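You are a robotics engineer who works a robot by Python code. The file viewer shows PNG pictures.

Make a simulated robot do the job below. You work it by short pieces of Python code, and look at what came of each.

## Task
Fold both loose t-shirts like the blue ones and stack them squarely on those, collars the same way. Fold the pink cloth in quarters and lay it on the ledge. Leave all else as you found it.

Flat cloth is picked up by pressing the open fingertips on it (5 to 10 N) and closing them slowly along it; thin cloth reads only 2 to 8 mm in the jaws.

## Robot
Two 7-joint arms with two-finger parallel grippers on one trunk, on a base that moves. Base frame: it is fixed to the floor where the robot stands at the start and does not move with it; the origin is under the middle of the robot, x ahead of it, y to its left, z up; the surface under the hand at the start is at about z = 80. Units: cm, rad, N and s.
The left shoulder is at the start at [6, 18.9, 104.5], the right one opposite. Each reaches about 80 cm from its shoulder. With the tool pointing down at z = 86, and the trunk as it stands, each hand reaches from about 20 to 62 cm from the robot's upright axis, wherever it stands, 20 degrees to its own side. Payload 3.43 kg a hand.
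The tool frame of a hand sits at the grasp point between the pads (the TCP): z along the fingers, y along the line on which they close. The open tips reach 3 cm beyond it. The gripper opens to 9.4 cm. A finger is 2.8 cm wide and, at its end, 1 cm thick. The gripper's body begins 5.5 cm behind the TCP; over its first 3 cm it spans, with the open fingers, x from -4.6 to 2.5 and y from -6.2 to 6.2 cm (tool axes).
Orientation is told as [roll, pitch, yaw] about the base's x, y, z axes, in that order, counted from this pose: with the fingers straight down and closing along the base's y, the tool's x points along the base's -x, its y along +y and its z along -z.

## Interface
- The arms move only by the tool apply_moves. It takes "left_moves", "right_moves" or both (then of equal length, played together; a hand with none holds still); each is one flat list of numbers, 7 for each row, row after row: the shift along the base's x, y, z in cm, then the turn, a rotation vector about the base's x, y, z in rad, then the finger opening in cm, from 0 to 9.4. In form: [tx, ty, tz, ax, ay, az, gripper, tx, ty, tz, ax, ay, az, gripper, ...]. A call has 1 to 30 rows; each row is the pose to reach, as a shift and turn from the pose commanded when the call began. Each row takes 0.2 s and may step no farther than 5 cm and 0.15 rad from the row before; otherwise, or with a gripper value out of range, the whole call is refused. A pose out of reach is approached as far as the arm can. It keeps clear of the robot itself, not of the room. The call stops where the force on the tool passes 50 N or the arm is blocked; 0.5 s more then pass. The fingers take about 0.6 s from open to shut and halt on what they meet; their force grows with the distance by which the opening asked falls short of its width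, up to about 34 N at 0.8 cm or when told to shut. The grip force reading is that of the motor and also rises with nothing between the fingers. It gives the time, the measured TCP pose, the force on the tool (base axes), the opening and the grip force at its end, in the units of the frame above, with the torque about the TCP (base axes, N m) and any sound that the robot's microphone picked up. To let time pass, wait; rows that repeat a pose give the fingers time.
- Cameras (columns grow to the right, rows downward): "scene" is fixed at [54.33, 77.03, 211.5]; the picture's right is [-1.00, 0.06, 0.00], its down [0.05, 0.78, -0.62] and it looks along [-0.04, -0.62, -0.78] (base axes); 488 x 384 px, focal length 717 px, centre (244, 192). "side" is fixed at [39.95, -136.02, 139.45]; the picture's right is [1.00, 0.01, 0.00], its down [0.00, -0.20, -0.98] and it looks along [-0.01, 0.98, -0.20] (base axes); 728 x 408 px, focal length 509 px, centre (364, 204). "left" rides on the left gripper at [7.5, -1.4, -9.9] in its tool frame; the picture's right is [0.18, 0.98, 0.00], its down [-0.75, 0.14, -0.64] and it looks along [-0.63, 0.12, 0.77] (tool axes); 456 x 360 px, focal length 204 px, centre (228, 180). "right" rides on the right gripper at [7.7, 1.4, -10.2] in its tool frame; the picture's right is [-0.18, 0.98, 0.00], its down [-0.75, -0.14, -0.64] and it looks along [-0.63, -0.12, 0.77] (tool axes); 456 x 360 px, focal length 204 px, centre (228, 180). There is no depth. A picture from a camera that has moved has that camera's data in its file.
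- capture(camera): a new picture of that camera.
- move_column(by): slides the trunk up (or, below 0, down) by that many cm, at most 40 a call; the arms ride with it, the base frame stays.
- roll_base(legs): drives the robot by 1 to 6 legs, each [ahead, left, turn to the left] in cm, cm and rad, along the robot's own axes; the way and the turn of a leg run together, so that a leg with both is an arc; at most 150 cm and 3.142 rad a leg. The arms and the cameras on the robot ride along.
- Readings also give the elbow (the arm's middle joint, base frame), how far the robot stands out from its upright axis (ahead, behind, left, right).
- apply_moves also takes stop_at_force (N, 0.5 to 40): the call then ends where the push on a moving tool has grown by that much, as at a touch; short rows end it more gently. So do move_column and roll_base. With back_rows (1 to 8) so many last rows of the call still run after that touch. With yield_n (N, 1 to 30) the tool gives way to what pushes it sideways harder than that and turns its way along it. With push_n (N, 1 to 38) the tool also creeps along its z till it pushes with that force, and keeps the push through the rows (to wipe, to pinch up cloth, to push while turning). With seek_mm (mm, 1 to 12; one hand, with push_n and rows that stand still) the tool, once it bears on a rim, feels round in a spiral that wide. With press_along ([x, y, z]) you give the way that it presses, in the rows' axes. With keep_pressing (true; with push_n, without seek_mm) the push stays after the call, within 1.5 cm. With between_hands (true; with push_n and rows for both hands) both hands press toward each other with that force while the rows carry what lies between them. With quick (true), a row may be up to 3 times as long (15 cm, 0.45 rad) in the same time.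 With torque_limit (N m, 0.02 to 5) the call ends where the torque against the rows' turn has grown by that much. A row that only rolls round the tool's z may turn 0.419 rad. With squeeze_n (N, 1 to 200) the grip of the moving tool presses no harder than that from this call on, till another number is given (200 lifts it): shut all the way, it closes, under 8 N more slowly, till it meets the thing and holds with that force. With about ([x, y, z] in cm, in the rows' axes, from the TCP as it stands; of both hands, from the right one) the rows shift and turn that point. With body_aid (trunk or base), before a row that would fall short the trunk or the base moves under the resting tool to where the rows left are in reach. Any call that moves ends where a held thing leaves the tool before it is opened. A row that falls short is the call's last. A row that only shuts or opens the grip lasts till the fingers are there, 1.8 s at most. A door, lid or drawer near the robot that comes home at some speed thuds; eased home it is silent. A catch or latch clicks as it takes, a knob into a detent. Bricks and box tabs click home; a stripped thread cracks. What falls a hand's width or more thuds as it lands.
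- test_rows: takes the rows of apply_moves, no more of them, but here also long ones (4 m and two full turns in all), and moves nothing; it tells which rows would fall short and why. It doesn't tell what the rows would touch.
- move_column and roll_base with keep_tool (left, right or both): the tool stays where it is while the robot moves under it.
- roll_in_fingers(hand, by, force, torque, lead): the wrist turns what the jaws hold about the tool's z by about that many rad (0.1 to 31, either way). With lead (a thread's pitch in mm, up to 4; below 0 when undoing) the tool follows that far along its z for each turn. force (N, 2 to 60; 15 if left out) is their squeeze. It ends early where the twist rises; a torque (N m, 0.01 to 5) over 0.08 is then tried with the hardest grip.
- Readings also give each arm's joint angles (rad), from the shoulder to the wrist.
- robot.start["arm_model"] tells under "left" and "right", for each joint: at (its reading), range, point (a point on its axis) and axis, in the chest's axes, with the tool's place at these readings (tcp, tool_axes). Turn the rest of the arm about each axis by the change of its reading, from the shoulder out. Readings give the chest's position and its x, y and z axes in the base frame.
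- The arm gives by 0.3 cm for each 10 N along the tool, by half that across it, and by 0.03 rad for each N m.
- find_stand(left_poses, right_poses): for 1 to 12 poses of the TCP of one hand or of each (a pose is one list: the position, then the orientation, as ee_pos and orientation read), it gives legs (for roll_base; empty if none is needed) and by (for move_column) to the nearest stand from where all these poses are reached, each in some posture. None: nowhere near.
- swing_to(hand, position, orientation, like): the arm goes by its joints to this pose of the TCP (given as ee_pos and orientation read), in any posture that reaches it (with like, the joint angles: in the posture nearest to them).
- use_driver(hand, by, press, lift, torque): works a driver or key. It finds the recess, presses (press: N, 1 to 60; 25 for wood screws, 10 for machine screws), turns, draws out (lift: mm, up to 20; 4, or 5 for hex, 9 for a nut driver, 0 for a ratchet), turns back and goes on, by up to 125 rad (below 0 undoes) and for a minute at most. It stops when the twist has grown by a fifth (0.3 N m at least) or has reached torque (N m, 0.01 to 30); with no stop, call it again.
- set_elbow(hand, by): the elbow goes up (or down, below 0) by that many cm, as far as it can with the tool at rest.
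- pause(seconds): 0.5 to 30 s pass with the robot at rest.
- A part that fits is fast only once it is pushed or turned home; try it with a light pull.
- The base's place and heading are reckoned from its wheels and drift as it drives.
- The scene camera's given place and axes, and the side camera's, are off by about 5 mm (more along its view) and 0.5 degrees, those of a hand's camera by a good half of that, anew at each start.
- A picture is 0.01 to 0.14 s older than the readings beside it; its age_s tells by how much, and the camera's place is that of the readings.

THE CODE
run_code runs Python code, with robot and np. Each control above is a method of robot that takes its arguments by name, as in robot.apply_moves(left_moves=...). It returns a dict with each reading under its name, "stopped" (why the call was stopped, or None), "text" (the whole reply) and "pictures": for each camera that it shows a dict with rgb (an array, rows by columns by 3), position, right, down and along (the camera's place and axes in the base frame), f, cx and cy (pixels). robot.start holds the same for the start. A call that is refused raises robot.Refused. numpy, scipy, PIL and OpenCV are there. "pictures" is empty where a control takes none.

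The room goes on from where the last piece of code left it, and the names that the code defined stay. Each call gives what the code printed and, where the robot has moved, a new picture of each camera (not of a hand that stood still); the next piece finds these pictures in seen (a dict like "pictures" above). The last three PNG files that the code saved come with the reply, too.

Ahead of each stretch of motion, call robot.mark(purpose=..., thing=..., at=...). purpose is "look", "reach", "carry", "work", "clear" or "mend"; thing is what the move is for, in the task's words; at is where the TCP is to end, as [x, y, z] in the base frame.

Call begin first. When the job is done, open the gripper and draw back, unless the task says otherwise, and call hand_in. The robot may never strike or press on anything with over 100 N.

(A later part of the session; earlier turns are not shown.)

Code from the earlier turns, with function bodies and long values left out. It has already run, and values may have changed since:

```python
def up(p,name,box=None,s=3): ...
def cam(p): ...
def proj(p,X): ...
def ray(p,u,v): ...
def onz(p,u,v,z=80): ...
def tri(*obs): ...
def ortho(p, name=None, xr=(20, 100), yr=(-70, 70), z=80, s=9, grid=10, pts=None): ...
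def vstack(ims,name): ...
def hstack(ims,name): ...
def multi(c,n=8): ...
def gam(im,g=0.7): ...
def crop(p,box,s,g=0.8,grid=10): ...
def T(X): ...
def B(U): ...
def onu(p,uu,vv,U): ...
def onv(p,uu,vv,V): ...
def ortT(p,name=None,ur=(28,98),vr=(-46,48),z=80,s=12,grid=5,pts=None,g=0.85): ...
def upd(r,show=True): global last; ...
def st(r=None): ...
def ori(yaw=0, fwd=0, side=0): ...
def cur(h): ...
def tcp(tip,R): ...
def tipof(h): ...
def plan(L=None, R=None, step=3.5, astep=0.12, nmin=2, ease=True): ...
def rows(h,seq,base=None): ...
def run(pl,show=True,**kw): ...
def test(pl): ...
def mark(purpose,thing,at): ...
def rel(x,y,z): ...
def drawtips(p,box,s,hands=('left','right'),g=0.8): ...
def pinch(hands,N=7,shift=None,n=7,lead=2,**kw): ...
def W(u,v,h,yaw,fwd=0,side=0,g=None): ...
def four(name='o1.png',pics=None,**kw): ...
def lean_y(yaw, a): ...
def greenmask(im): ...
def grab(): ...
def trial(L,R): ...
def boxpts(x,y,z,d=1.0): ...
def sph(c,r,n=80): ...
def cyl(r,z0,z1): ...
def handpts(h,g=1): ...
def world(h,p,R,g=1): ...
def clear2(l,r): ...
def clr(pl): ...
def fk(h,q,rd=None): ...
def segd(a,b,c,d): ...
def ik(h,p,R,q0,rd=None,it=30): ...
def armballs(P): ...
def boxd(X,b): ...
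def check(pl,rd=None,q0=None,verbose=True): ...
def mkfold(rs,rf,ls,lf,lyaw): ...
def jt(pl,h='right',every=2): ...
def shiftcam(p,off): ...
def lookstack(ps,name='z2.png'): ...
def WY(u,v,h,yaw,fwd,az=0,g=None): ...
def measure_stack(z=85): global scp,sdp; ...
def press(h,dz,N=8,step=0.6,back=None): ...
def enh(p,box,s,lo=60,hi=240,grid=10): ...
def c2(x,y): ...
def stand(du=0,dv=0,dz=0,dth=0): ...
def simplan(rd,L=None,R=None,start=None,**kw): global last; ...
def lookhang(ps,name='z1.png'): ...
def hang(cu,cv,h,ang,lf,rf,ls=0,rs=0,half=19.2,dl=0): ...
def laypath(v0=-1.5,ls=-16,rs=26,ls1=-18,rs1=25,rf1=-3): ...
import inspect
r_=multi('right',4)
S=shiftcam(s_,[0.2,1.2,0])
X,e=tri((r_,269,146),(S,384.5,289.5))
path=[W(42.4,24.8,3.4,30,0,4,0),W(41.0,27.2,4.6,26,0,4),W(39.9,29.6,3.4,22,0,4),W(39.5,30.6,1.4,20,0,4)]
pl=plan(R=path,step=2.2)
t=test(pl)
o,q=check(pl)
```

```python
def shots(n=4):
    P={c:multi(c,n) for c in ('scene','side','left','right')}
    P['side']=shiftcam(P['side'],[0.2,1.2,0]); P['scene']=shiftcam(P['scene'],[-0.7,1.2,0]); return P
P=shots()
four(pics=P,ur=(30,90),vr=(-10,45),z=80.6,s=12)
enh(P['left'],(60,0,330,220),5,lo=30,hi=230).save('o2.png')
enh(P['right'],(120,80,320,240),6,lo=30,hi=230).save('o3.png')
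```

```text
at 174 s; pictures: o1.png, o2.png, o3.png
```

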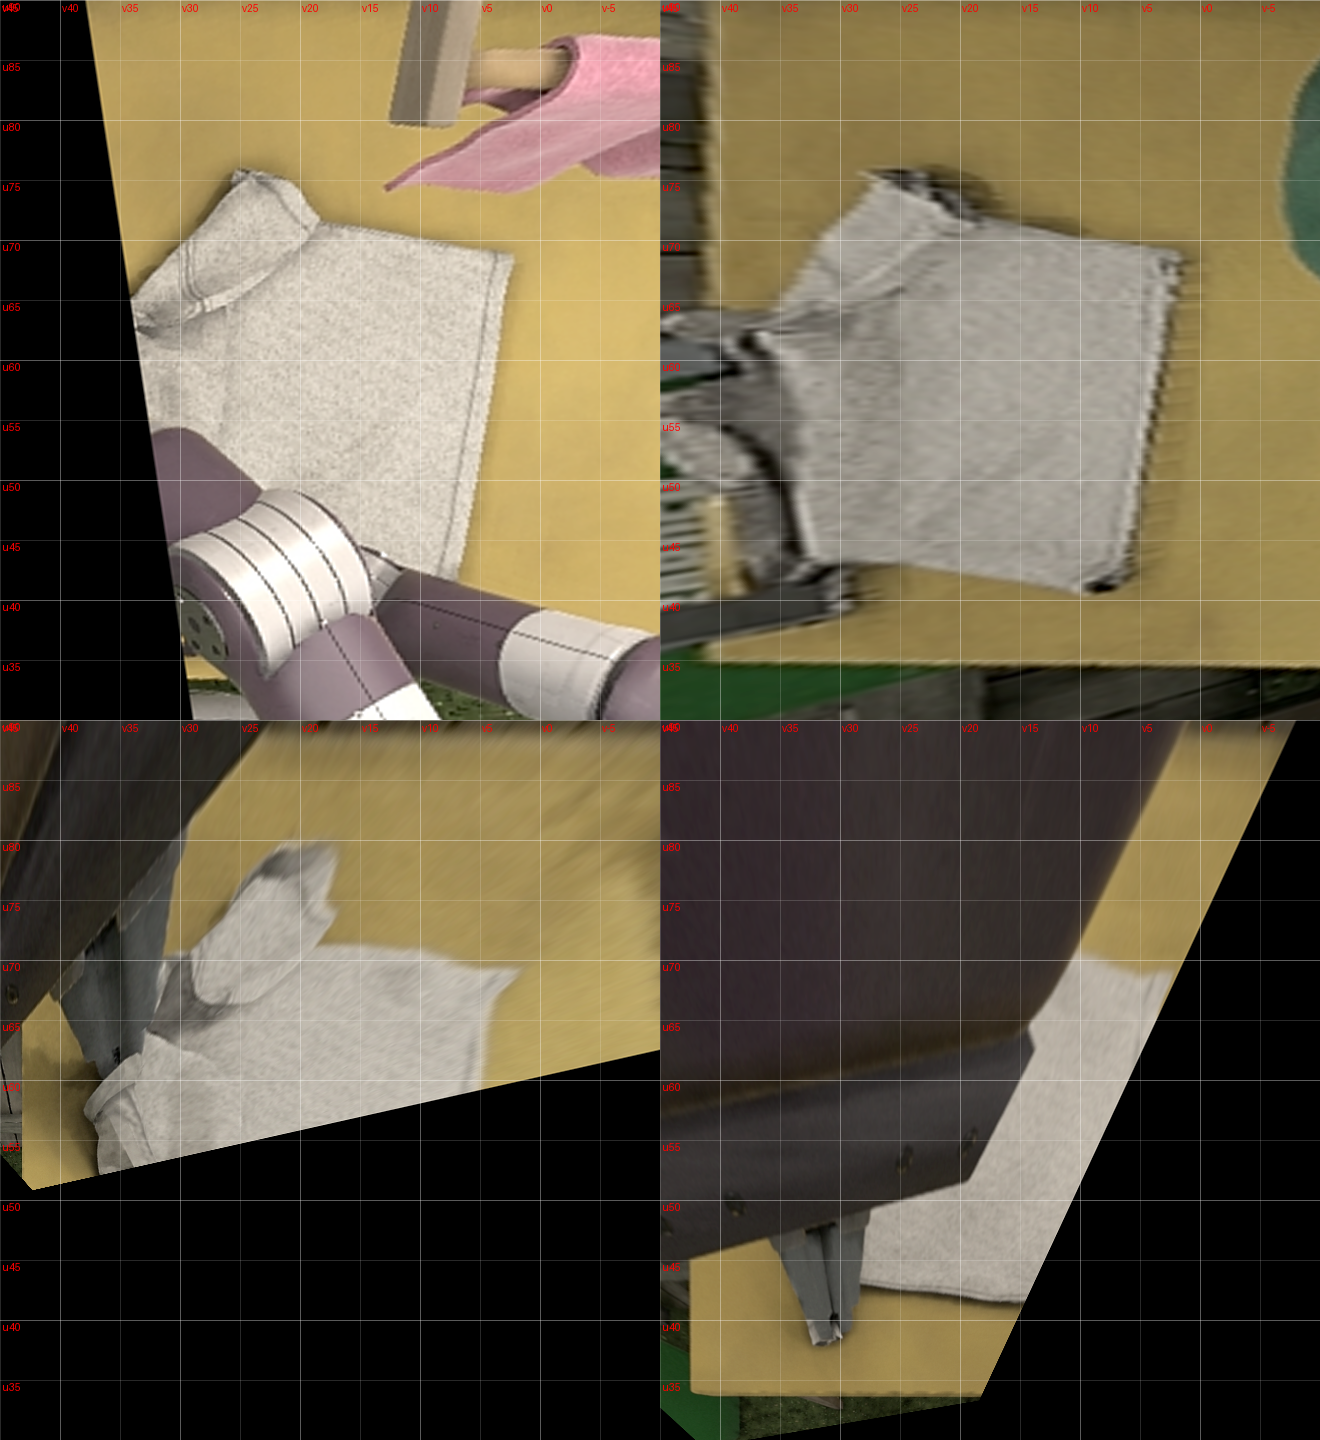

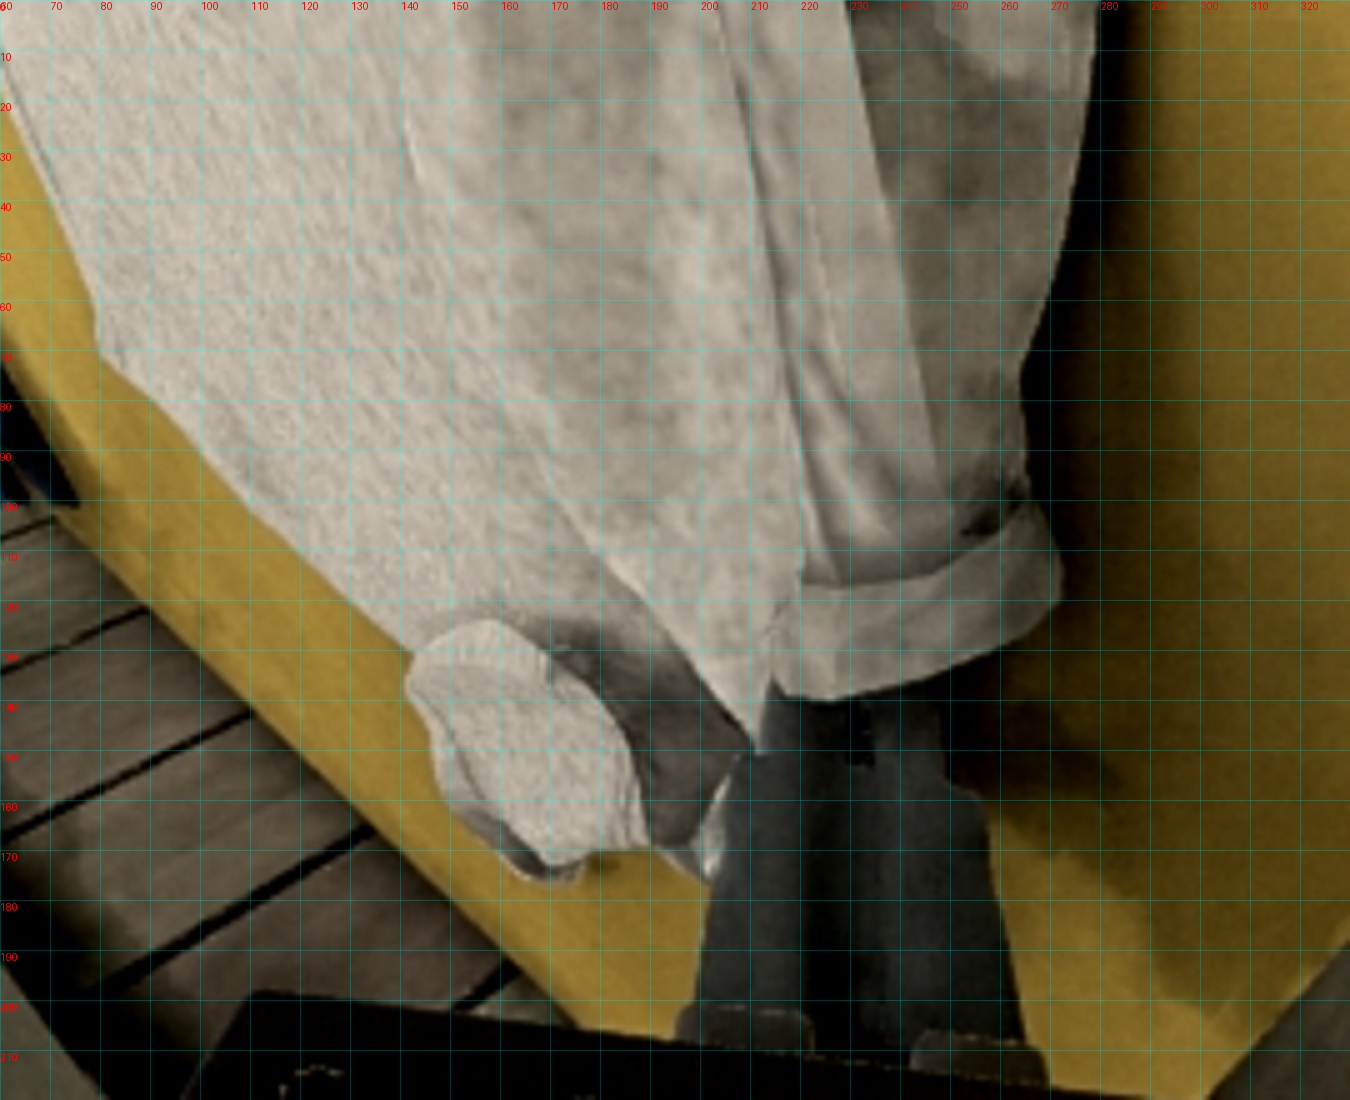

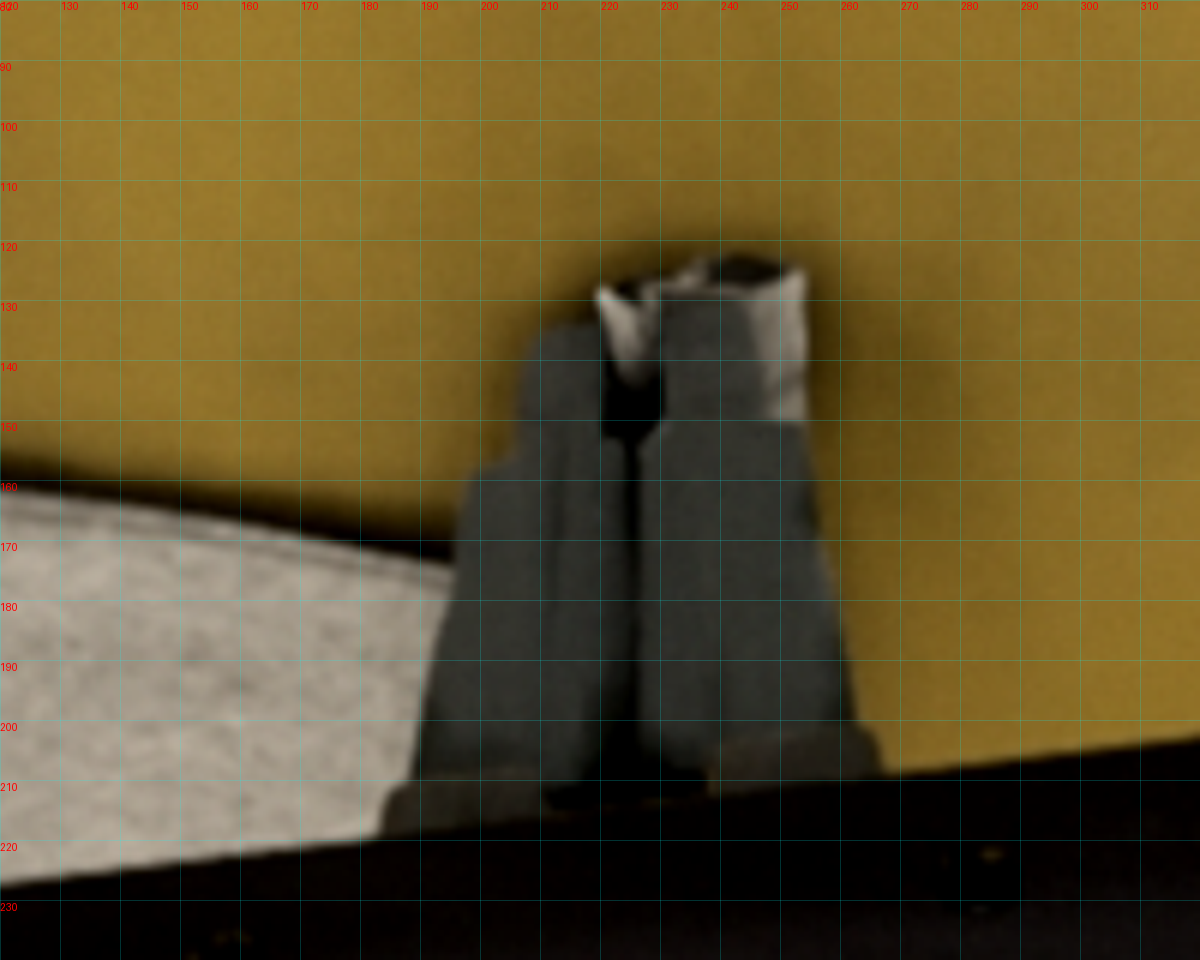

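```python
Lp=[W(60,32.5,9,0,18,-36),W(59.6,28.5,15.5,0,22,-32),W(60.0,34,10,0,18,-38),W(60.6,37.6,4.5,0,16,-42),W(60.8,38.6,1.8,0,16,-42)]
Rp=[W(39.1,27.8,8.4,15,0,6),W(38.6,24.5,15,12,0,8),W(38.9,30.3,9.4,10,0,10),W(39.4,34.2,3.9,10,0,12),W(39.6,35.2,1.2,10,0,12)]
pl=plan(L=Lp,R=Rp,step=2.8)
t=test(pl);o,q=check(pl)
print(np.round(o['arm-arm'],1)); print(np.round(o['pink'],1))
print([round(float(np.linalg.norm((a[0]+a[1].apply([0,0,-3]))-(b[0]+b[1].apply([0,0,-3])))),1) for a,b in zip(pl['left'],pl['right'])])
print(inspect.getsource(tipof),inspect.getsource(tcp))
```

```text
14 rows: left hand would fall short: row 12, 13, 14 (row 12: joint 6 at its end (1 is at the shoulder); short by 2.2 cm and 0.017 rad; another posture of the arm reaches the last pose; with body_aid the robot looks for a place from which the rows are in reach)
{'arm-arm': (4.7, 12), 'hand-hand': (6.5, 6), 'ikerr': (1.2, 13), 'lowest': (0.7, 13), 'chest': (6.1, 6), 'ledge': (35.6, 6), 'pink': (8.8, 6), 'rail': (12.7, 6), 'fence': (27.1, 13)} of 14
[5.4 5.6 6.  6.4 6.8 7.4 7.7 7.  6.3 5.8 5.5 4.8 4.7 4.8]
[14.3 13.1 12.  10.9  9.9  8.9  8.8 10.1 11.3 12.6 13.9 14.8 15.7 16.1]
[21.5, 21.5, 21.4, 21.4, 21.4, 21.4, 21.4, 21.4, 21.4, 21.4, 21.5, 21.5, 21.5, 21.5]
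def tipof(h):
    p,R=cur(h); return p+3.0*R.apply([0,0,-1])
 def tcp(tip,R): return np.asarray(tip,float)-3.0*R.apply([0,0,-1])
at 174 s; pictures: scene, side
```

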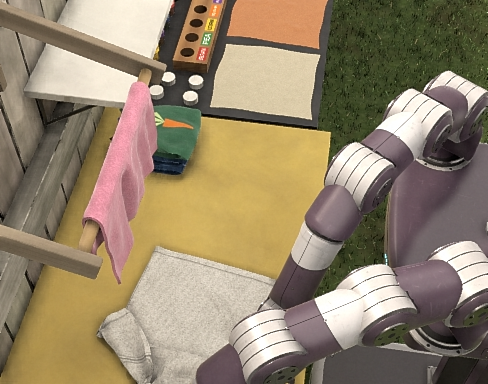

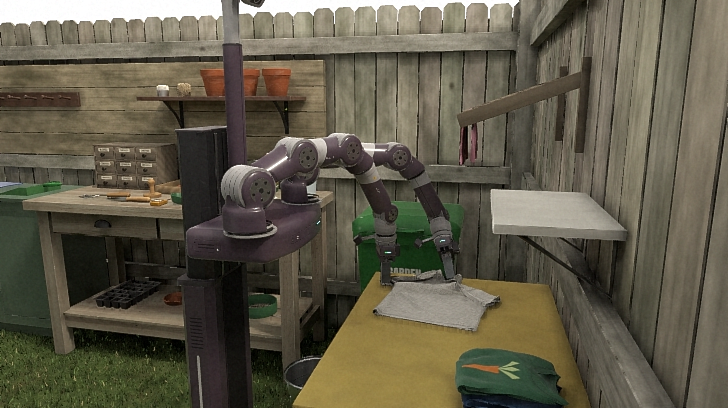

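```python
Lp=[W(60,32.5,9,0,19,-36),W(59.6,28.5,16,0,24,-32)]
Rp=[W(39.1,27.8,8.4,15,0,6),W(38.6,24.5,15.5,12,0,8)]
pl=plan(L=Lp,R=Rp,step=2.8)
t=test(pl);o,q=check(pl)
if 'every row is in reach' in t['text'] and min(o['arm-arm'])>3.5:
    mark('work','grey t-shirt',[59,30,98.5])
    r=run(pl)
    P=shots(); enh(P['side'],(350,200,520,335),8,lo=30,hi=220).save('o1.png')
    enh(P['left'],(0,0,456,260),3,lo=20,hi=230).save('o2.png')
```

```text
7 rows: every row is in reach
{'arm-arm': (5.4, 0), 'hand-hand': (5.9, 6), 'ikerr': (0.0, 6), 'lowest': (2.1, 0), 'chest': (6.0, 6), 'ledge': (35.4, 6), 'pink': (8.8, 6), 'rail': (13.1, 6), 'fence': (27.8, 0)} of 7
t 176.0 stopped: None
  l T [58.44 30.11 98.35] dir [ 0.39 -0.51 -0.77] y [ 0.11  0.85 -0.51] F [-0.44 -0.81 -1.1 ] gap 0.23 34.2 elb [ 36.2   35.01 136.91]
  r T [38.62 24.1  98.56] dir [ 0.    0.14 -0.99] y [-0.2   0.97  0.14] F [ 0.1   0.02 -0.7 ] gap 0.51 5.3 elb [ 27.12   6.61 139.2 ]
at 176 s; pictures: scene, right, left, side, o1.png, o2.png
```

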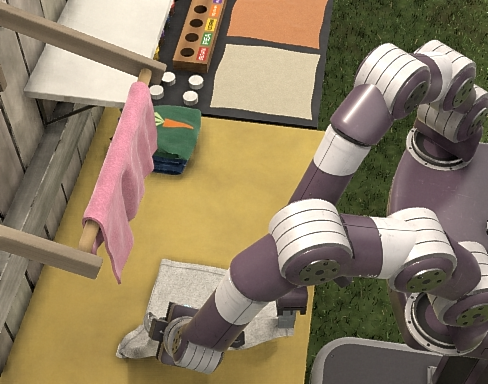

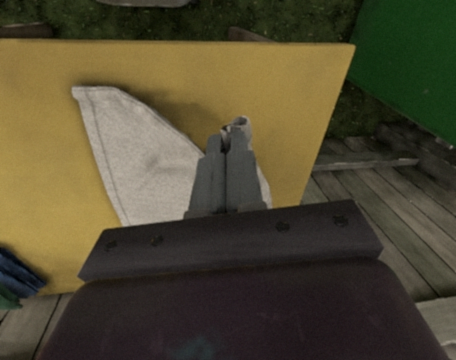

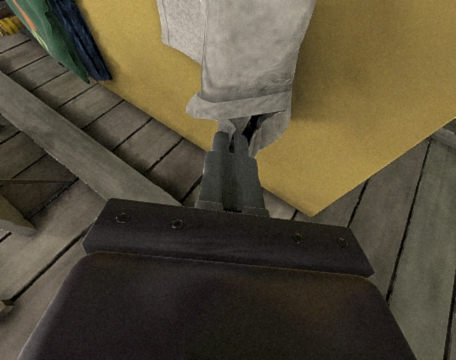

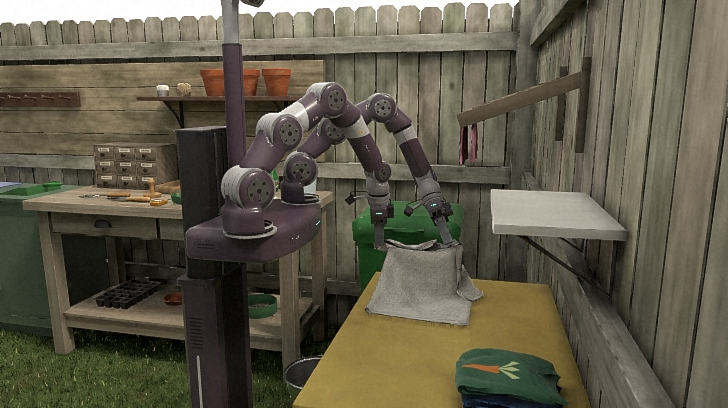

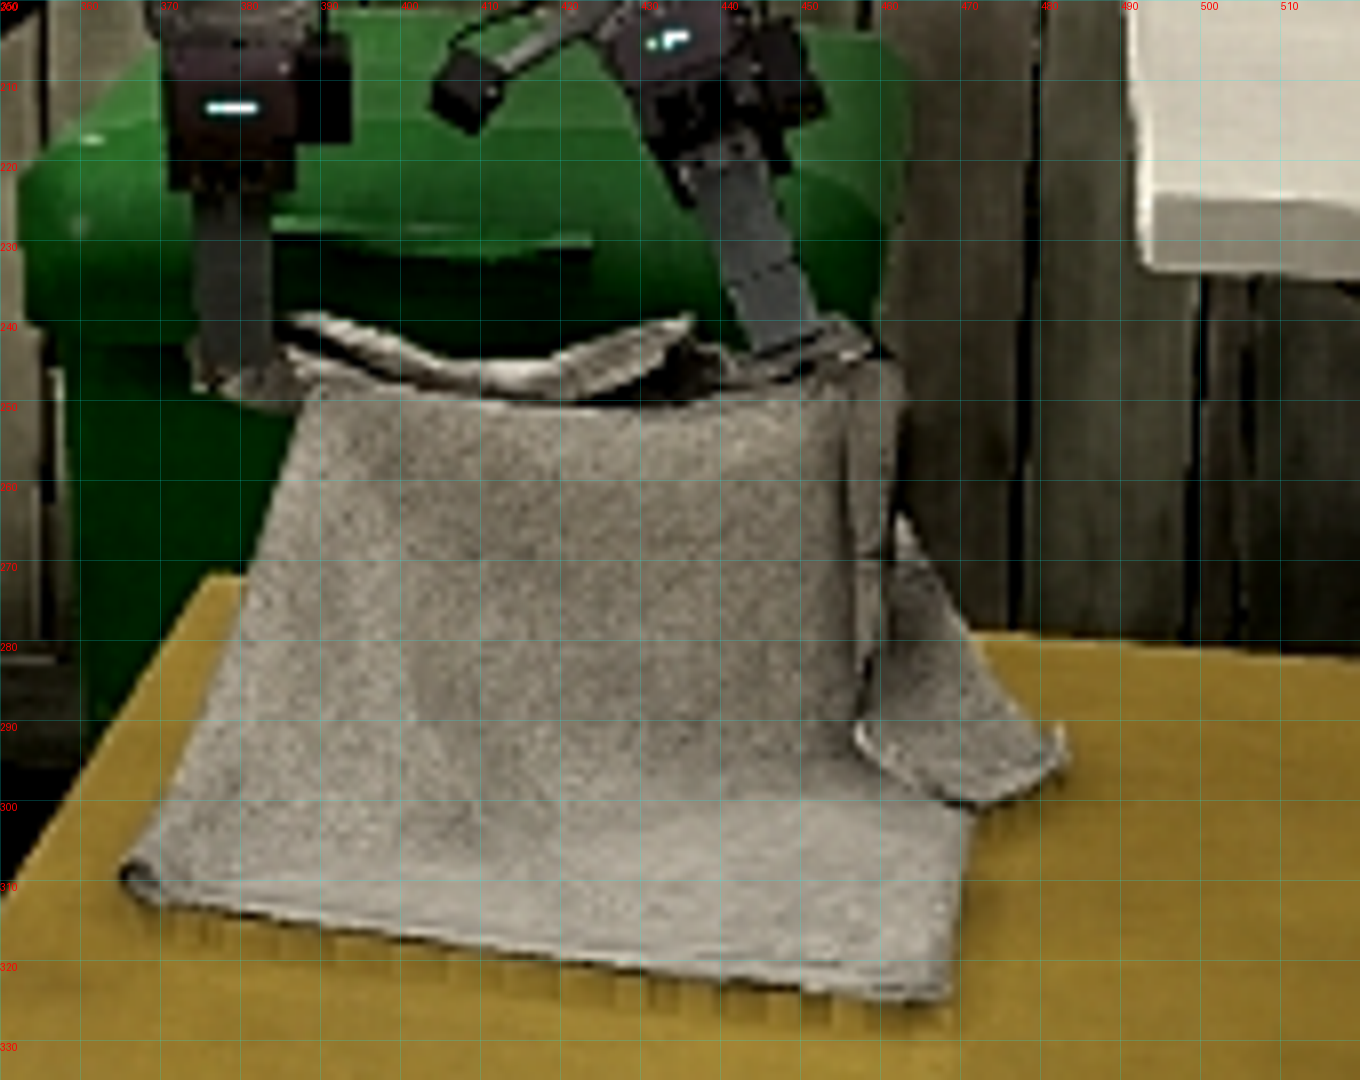

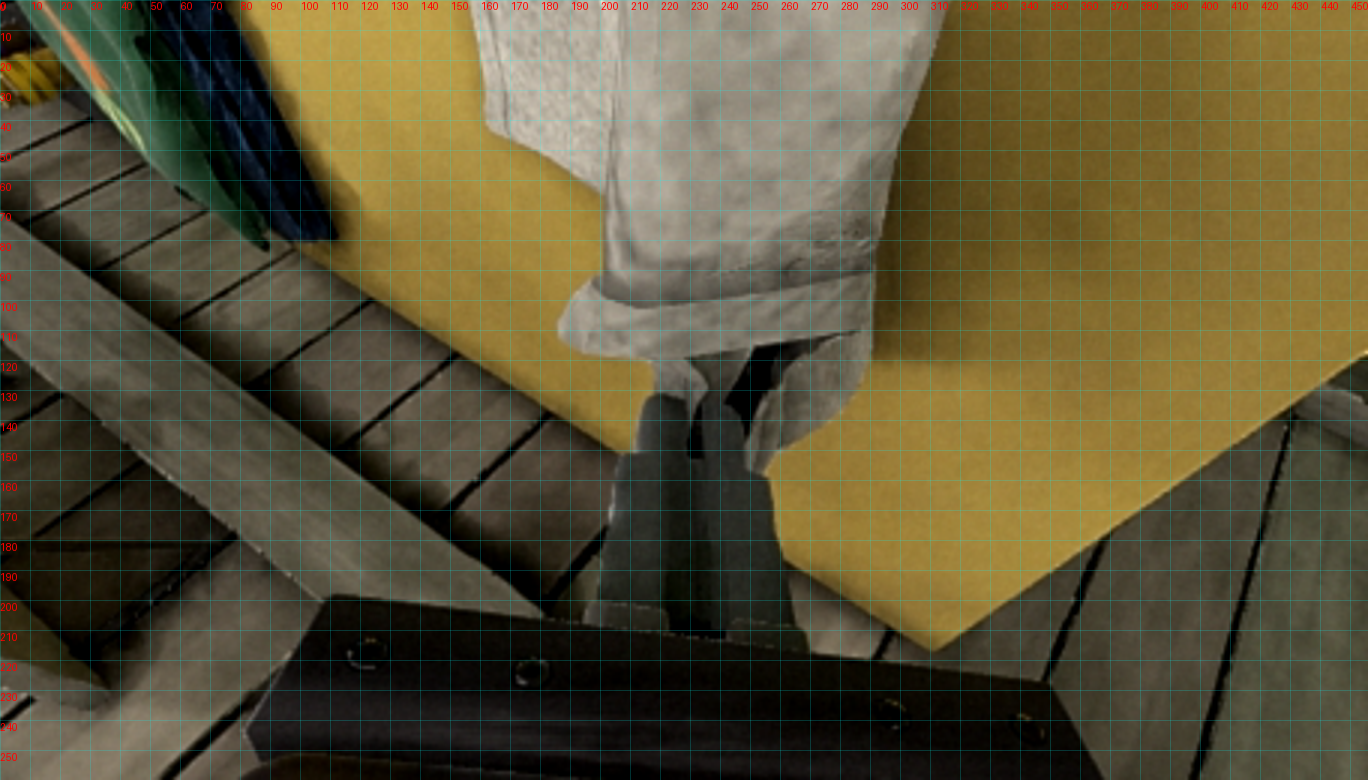

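```python
P=shots(8)
enh(P['right'],(170,95,300,225),9,lo=20,hi=200).save('o1.png')
enh(P['side'],(365,225,470,275),13,lo=10,hi=200,grid=5).save('o2.png')
enh(P['scene'],(100,240,330,384),6,lo=30,hi=240).save('o3.png')
```

```text
at 176 s; pictures: o1.png, o2.png, o3.png
```

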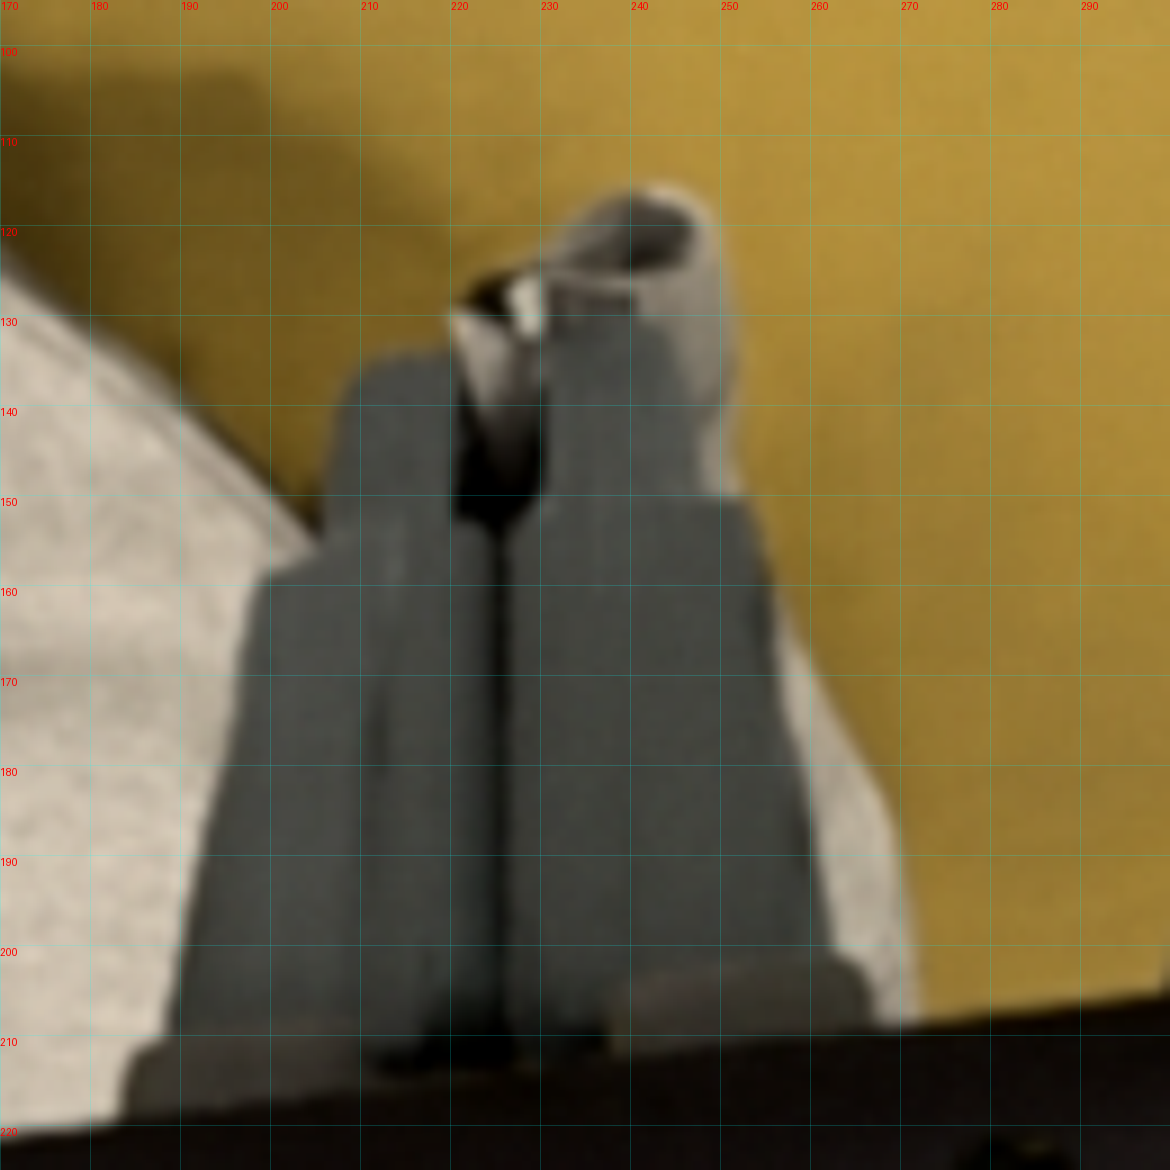

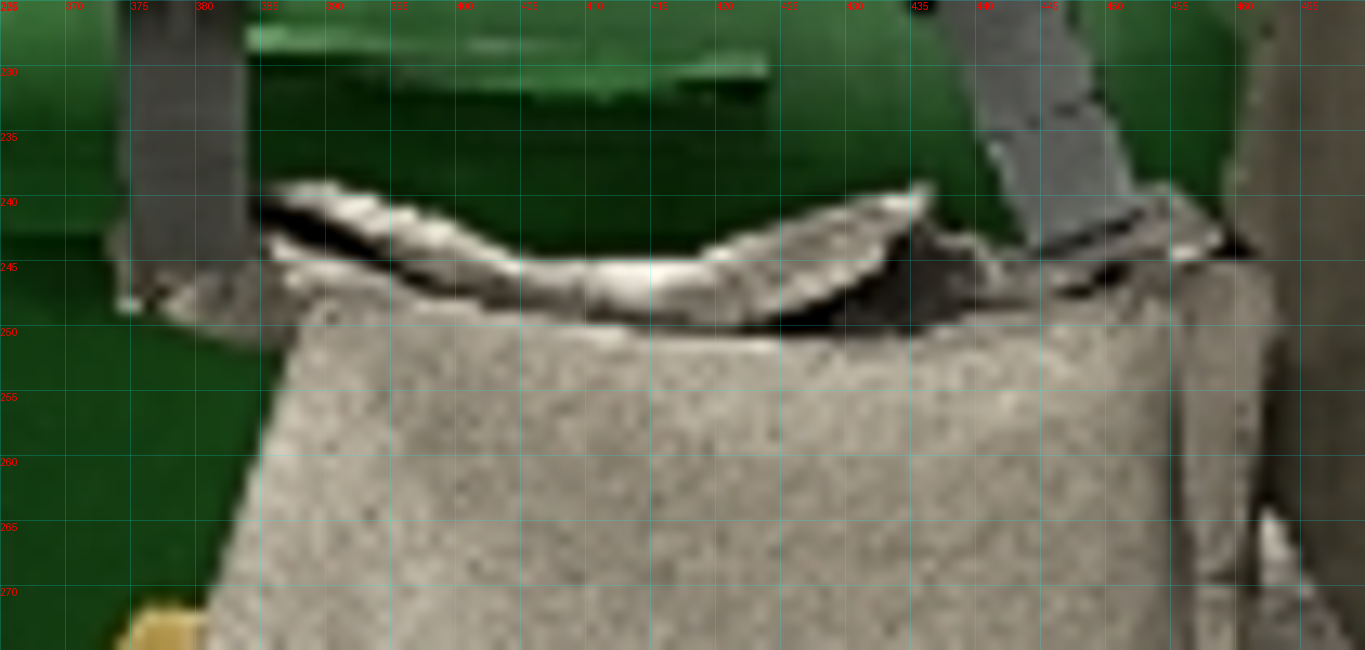

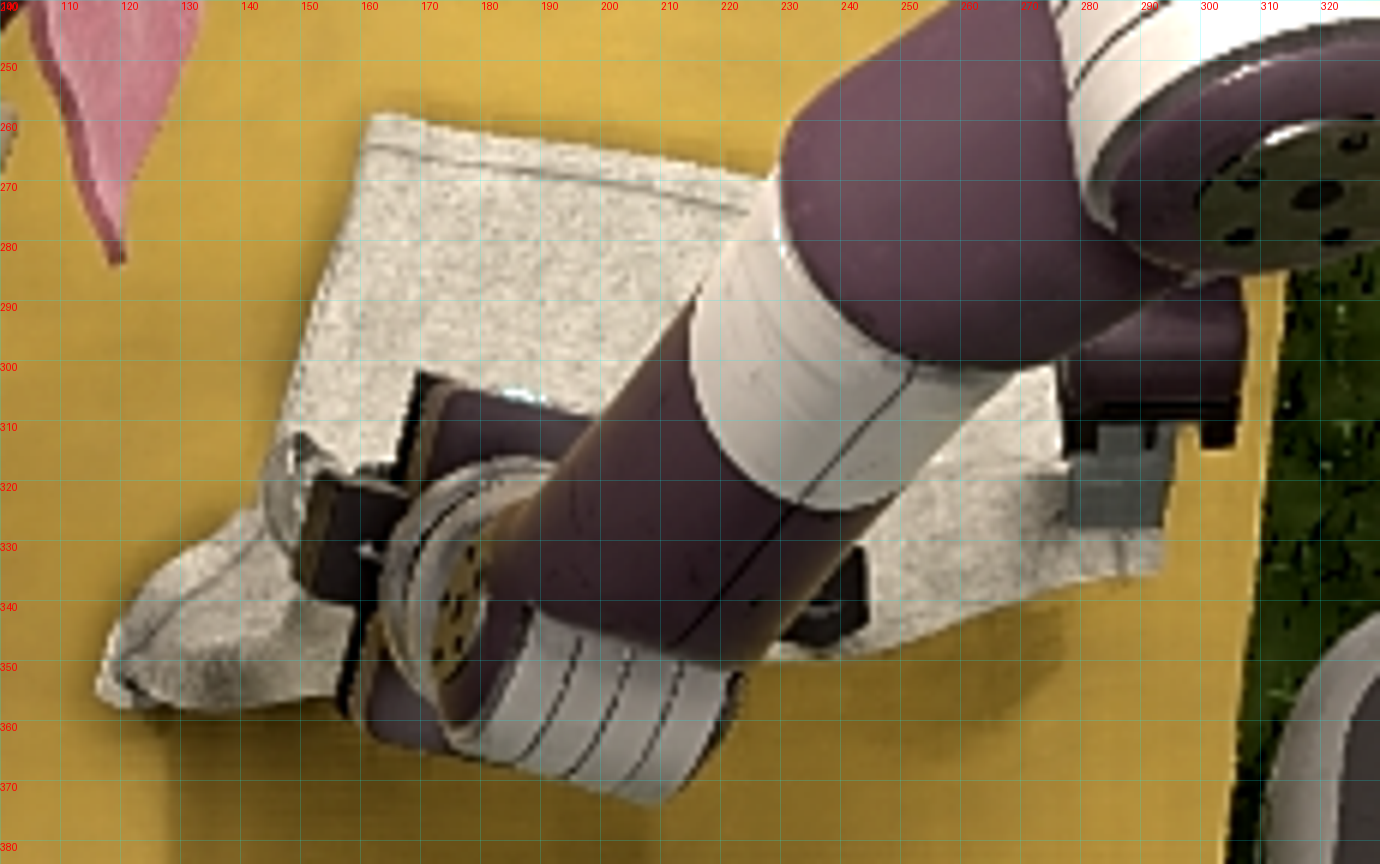

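```python
four(pics=P,ur=(30,90),vr=(-10,45),z=80.4,s=10)
Lp=[W(59.2,24,23,-10,28,-26),W(59,14,27.5,-15,32,-20),W(59,6,27.5,-15,32,-16)]
Rp=[W(39.2,20.5,17,12,8,8),W(40.0,11,18.5,12,14,8),W(40.0,3,18.5,12,14,8)]
pl=plan(L=Lp,R=Rp,step=2.8)
t=test(pl);o,q=check(pl)
def dist(pl): return [round(float(np.linalg.norm((a[0]+a[1].apply([0,0,-3]))-(b[0]+b[1].apply([0,0,-3])))),1) for a,b in zip(pl['left'],pl['right'])]
print(dist(pl)); print(np.round(o['hand-hand'],1),np.round(o['arm-arm'],1),np.round(o['pink'],1),np.round(o['chest'],1))
```

```text
12 rows: every row is in reach
{'arm-arm': (6.5, 11), 'hand-hand': (4.8, 11), 'ikerr': (0.0, 11), 'lowest': (15.6, 0), 'chest': (4.3, 11), 'ledge': (15.4, 11), 'pink': (3.8, 11), 'rail': (11.0, 6), 'fence': (29.5, 0)} of 12
[21.2, 21.1, 21.1, 21.2, 21.2, 21.2, 21.2, 21.2, 21.2, 21.2, 21.2, 21.2]
[5.7 5.7 5.8 5.8 5.7 5.6 5.5 5.4 5.2 5.  4.9 4.8] [8.2 8.5 8.3 8.1 7.7 7.4 7.2 7.1 6.9 6.7 6.6 6.5] [8.4 7.6 6.3 5.6 5.  4.5 4.1 3.9 3.8 3.8 3.8 3.8] [5.9 5.5 5.1 4.8 4.7 4.6 4.6 4.4 4.3 4.3 4.3 4.3]
at 176 s; pictures: scene, side, o1.png
```

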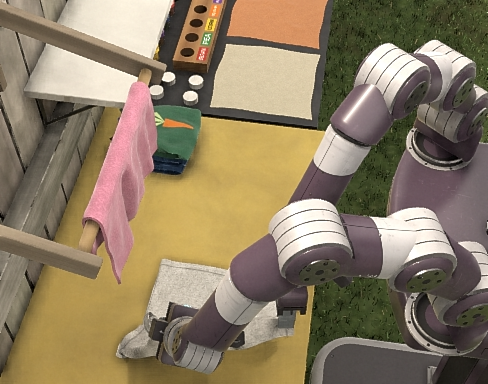

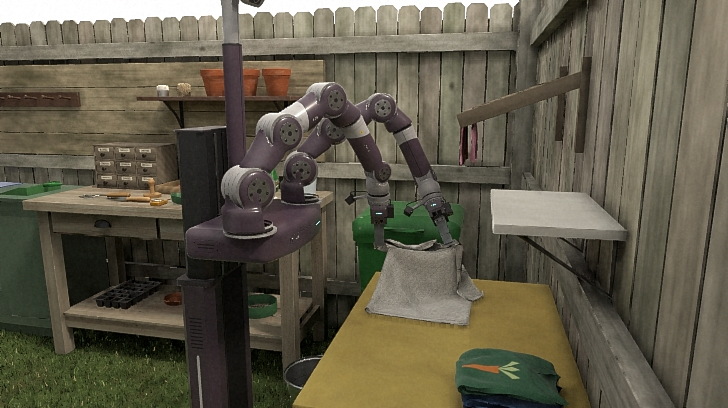

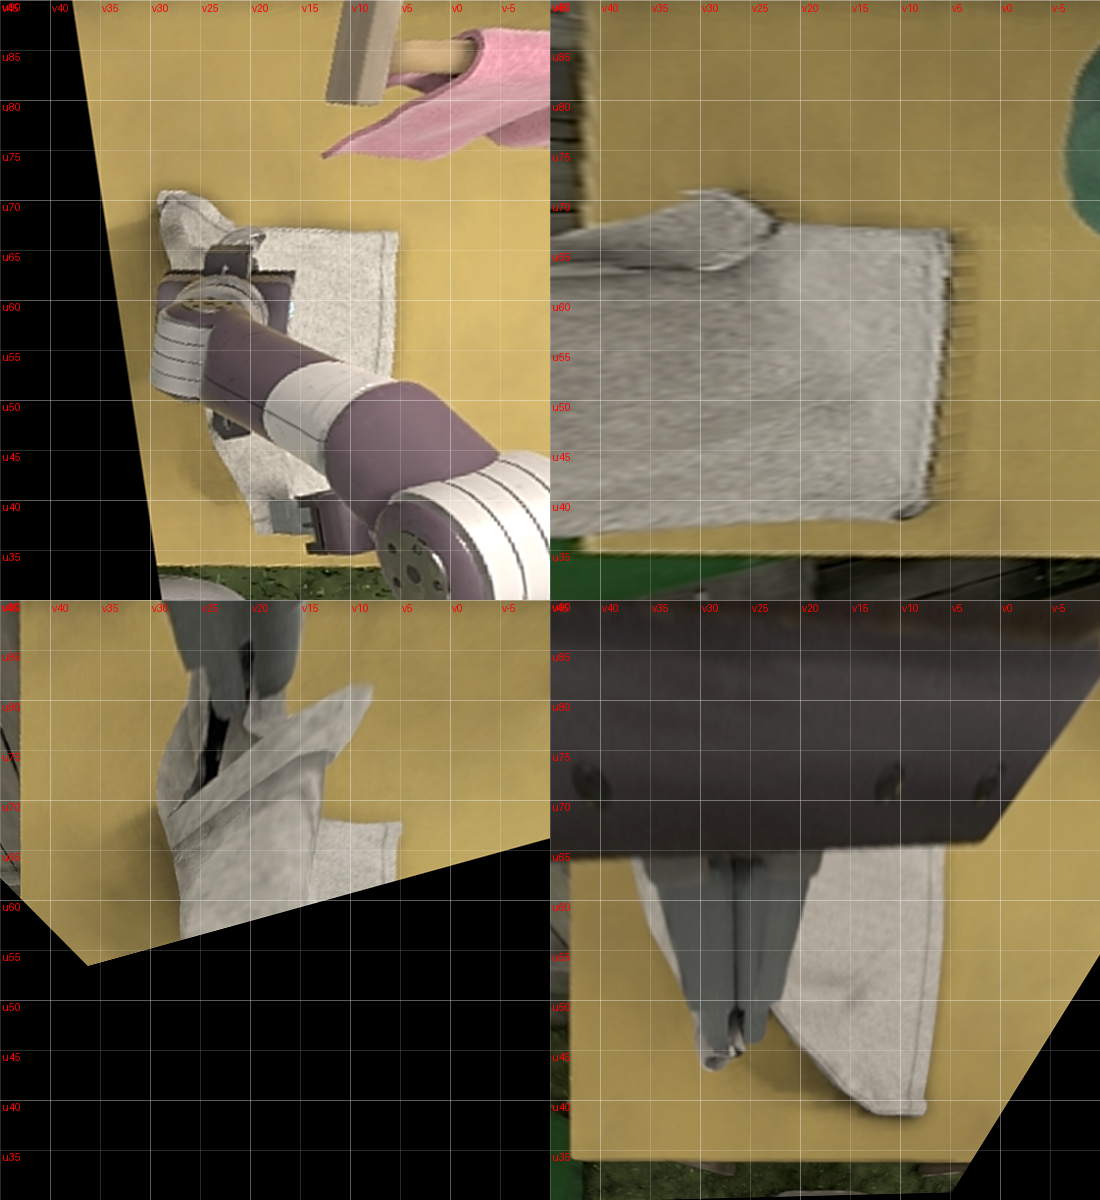

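```python
Lp=[W(59.2,24,23,-10,28,-26),W(58.8,14,27.5,-15,33,-20),W(58.8,6.5,27.5,-15,33,-16)]
Rp=[W(39.2,20.5,17,12,8,8),W(39.8,11,18.5,12,13,8),W(39.8,3.5,18.5,12,13,8)]
pl=plan(L=Lp,R=Rp,step=2.4)
t=test(pl);o,q=check(pl)
if 'every row is in reach' in t['text'] and min(o['hand-hand'])>3.5:
    mark('mend','grey t-shirt',[57.2,7.3,110])
    r=run(pl)
    P=shots(); enh(P['side'],(350,180,520,360),6,lo=30,hi=220).save('o2.png')
    four(pics=P,ur=(30,90),vr=(-20,35),z=80.4,s=10)
```

```text
13 rows: every row is in reach
{'arm-arm': (6.2, 12), 'hand-hand': (4.5, 12), 'ikerr': (0.0, 11), 'lowest': (15.6, 0), 'chest': (4.3, 12), 'ledge': (15.8, 12), 'pink': (4.1, 12), 'rail': (11.4, 6), 'fence': (29.5, 0)} of 13
t 180.2 stopped: None
  l T [ 57.19   7.18 110.06] dir [ 0.53 -0.27 -0.8 ] y [ 0.3   0.95 -0.12] F [-0.04 -0.31 -1.2 ] gap 0.23 33.9 elb [ 28.08  19.79 145.9 ]
  r T [ 39.14   2.97 101.55] dir [ 0.22  0.14 -0.97] y [-0.22  0.97  0.09] F [-0.08  0.39  0.  ] gap 0.51 4.7 elb [ 24.38  -5.43 146.1 ]
at 181 s; pictures: scene, right, left, side, o2.png, o1.png
```

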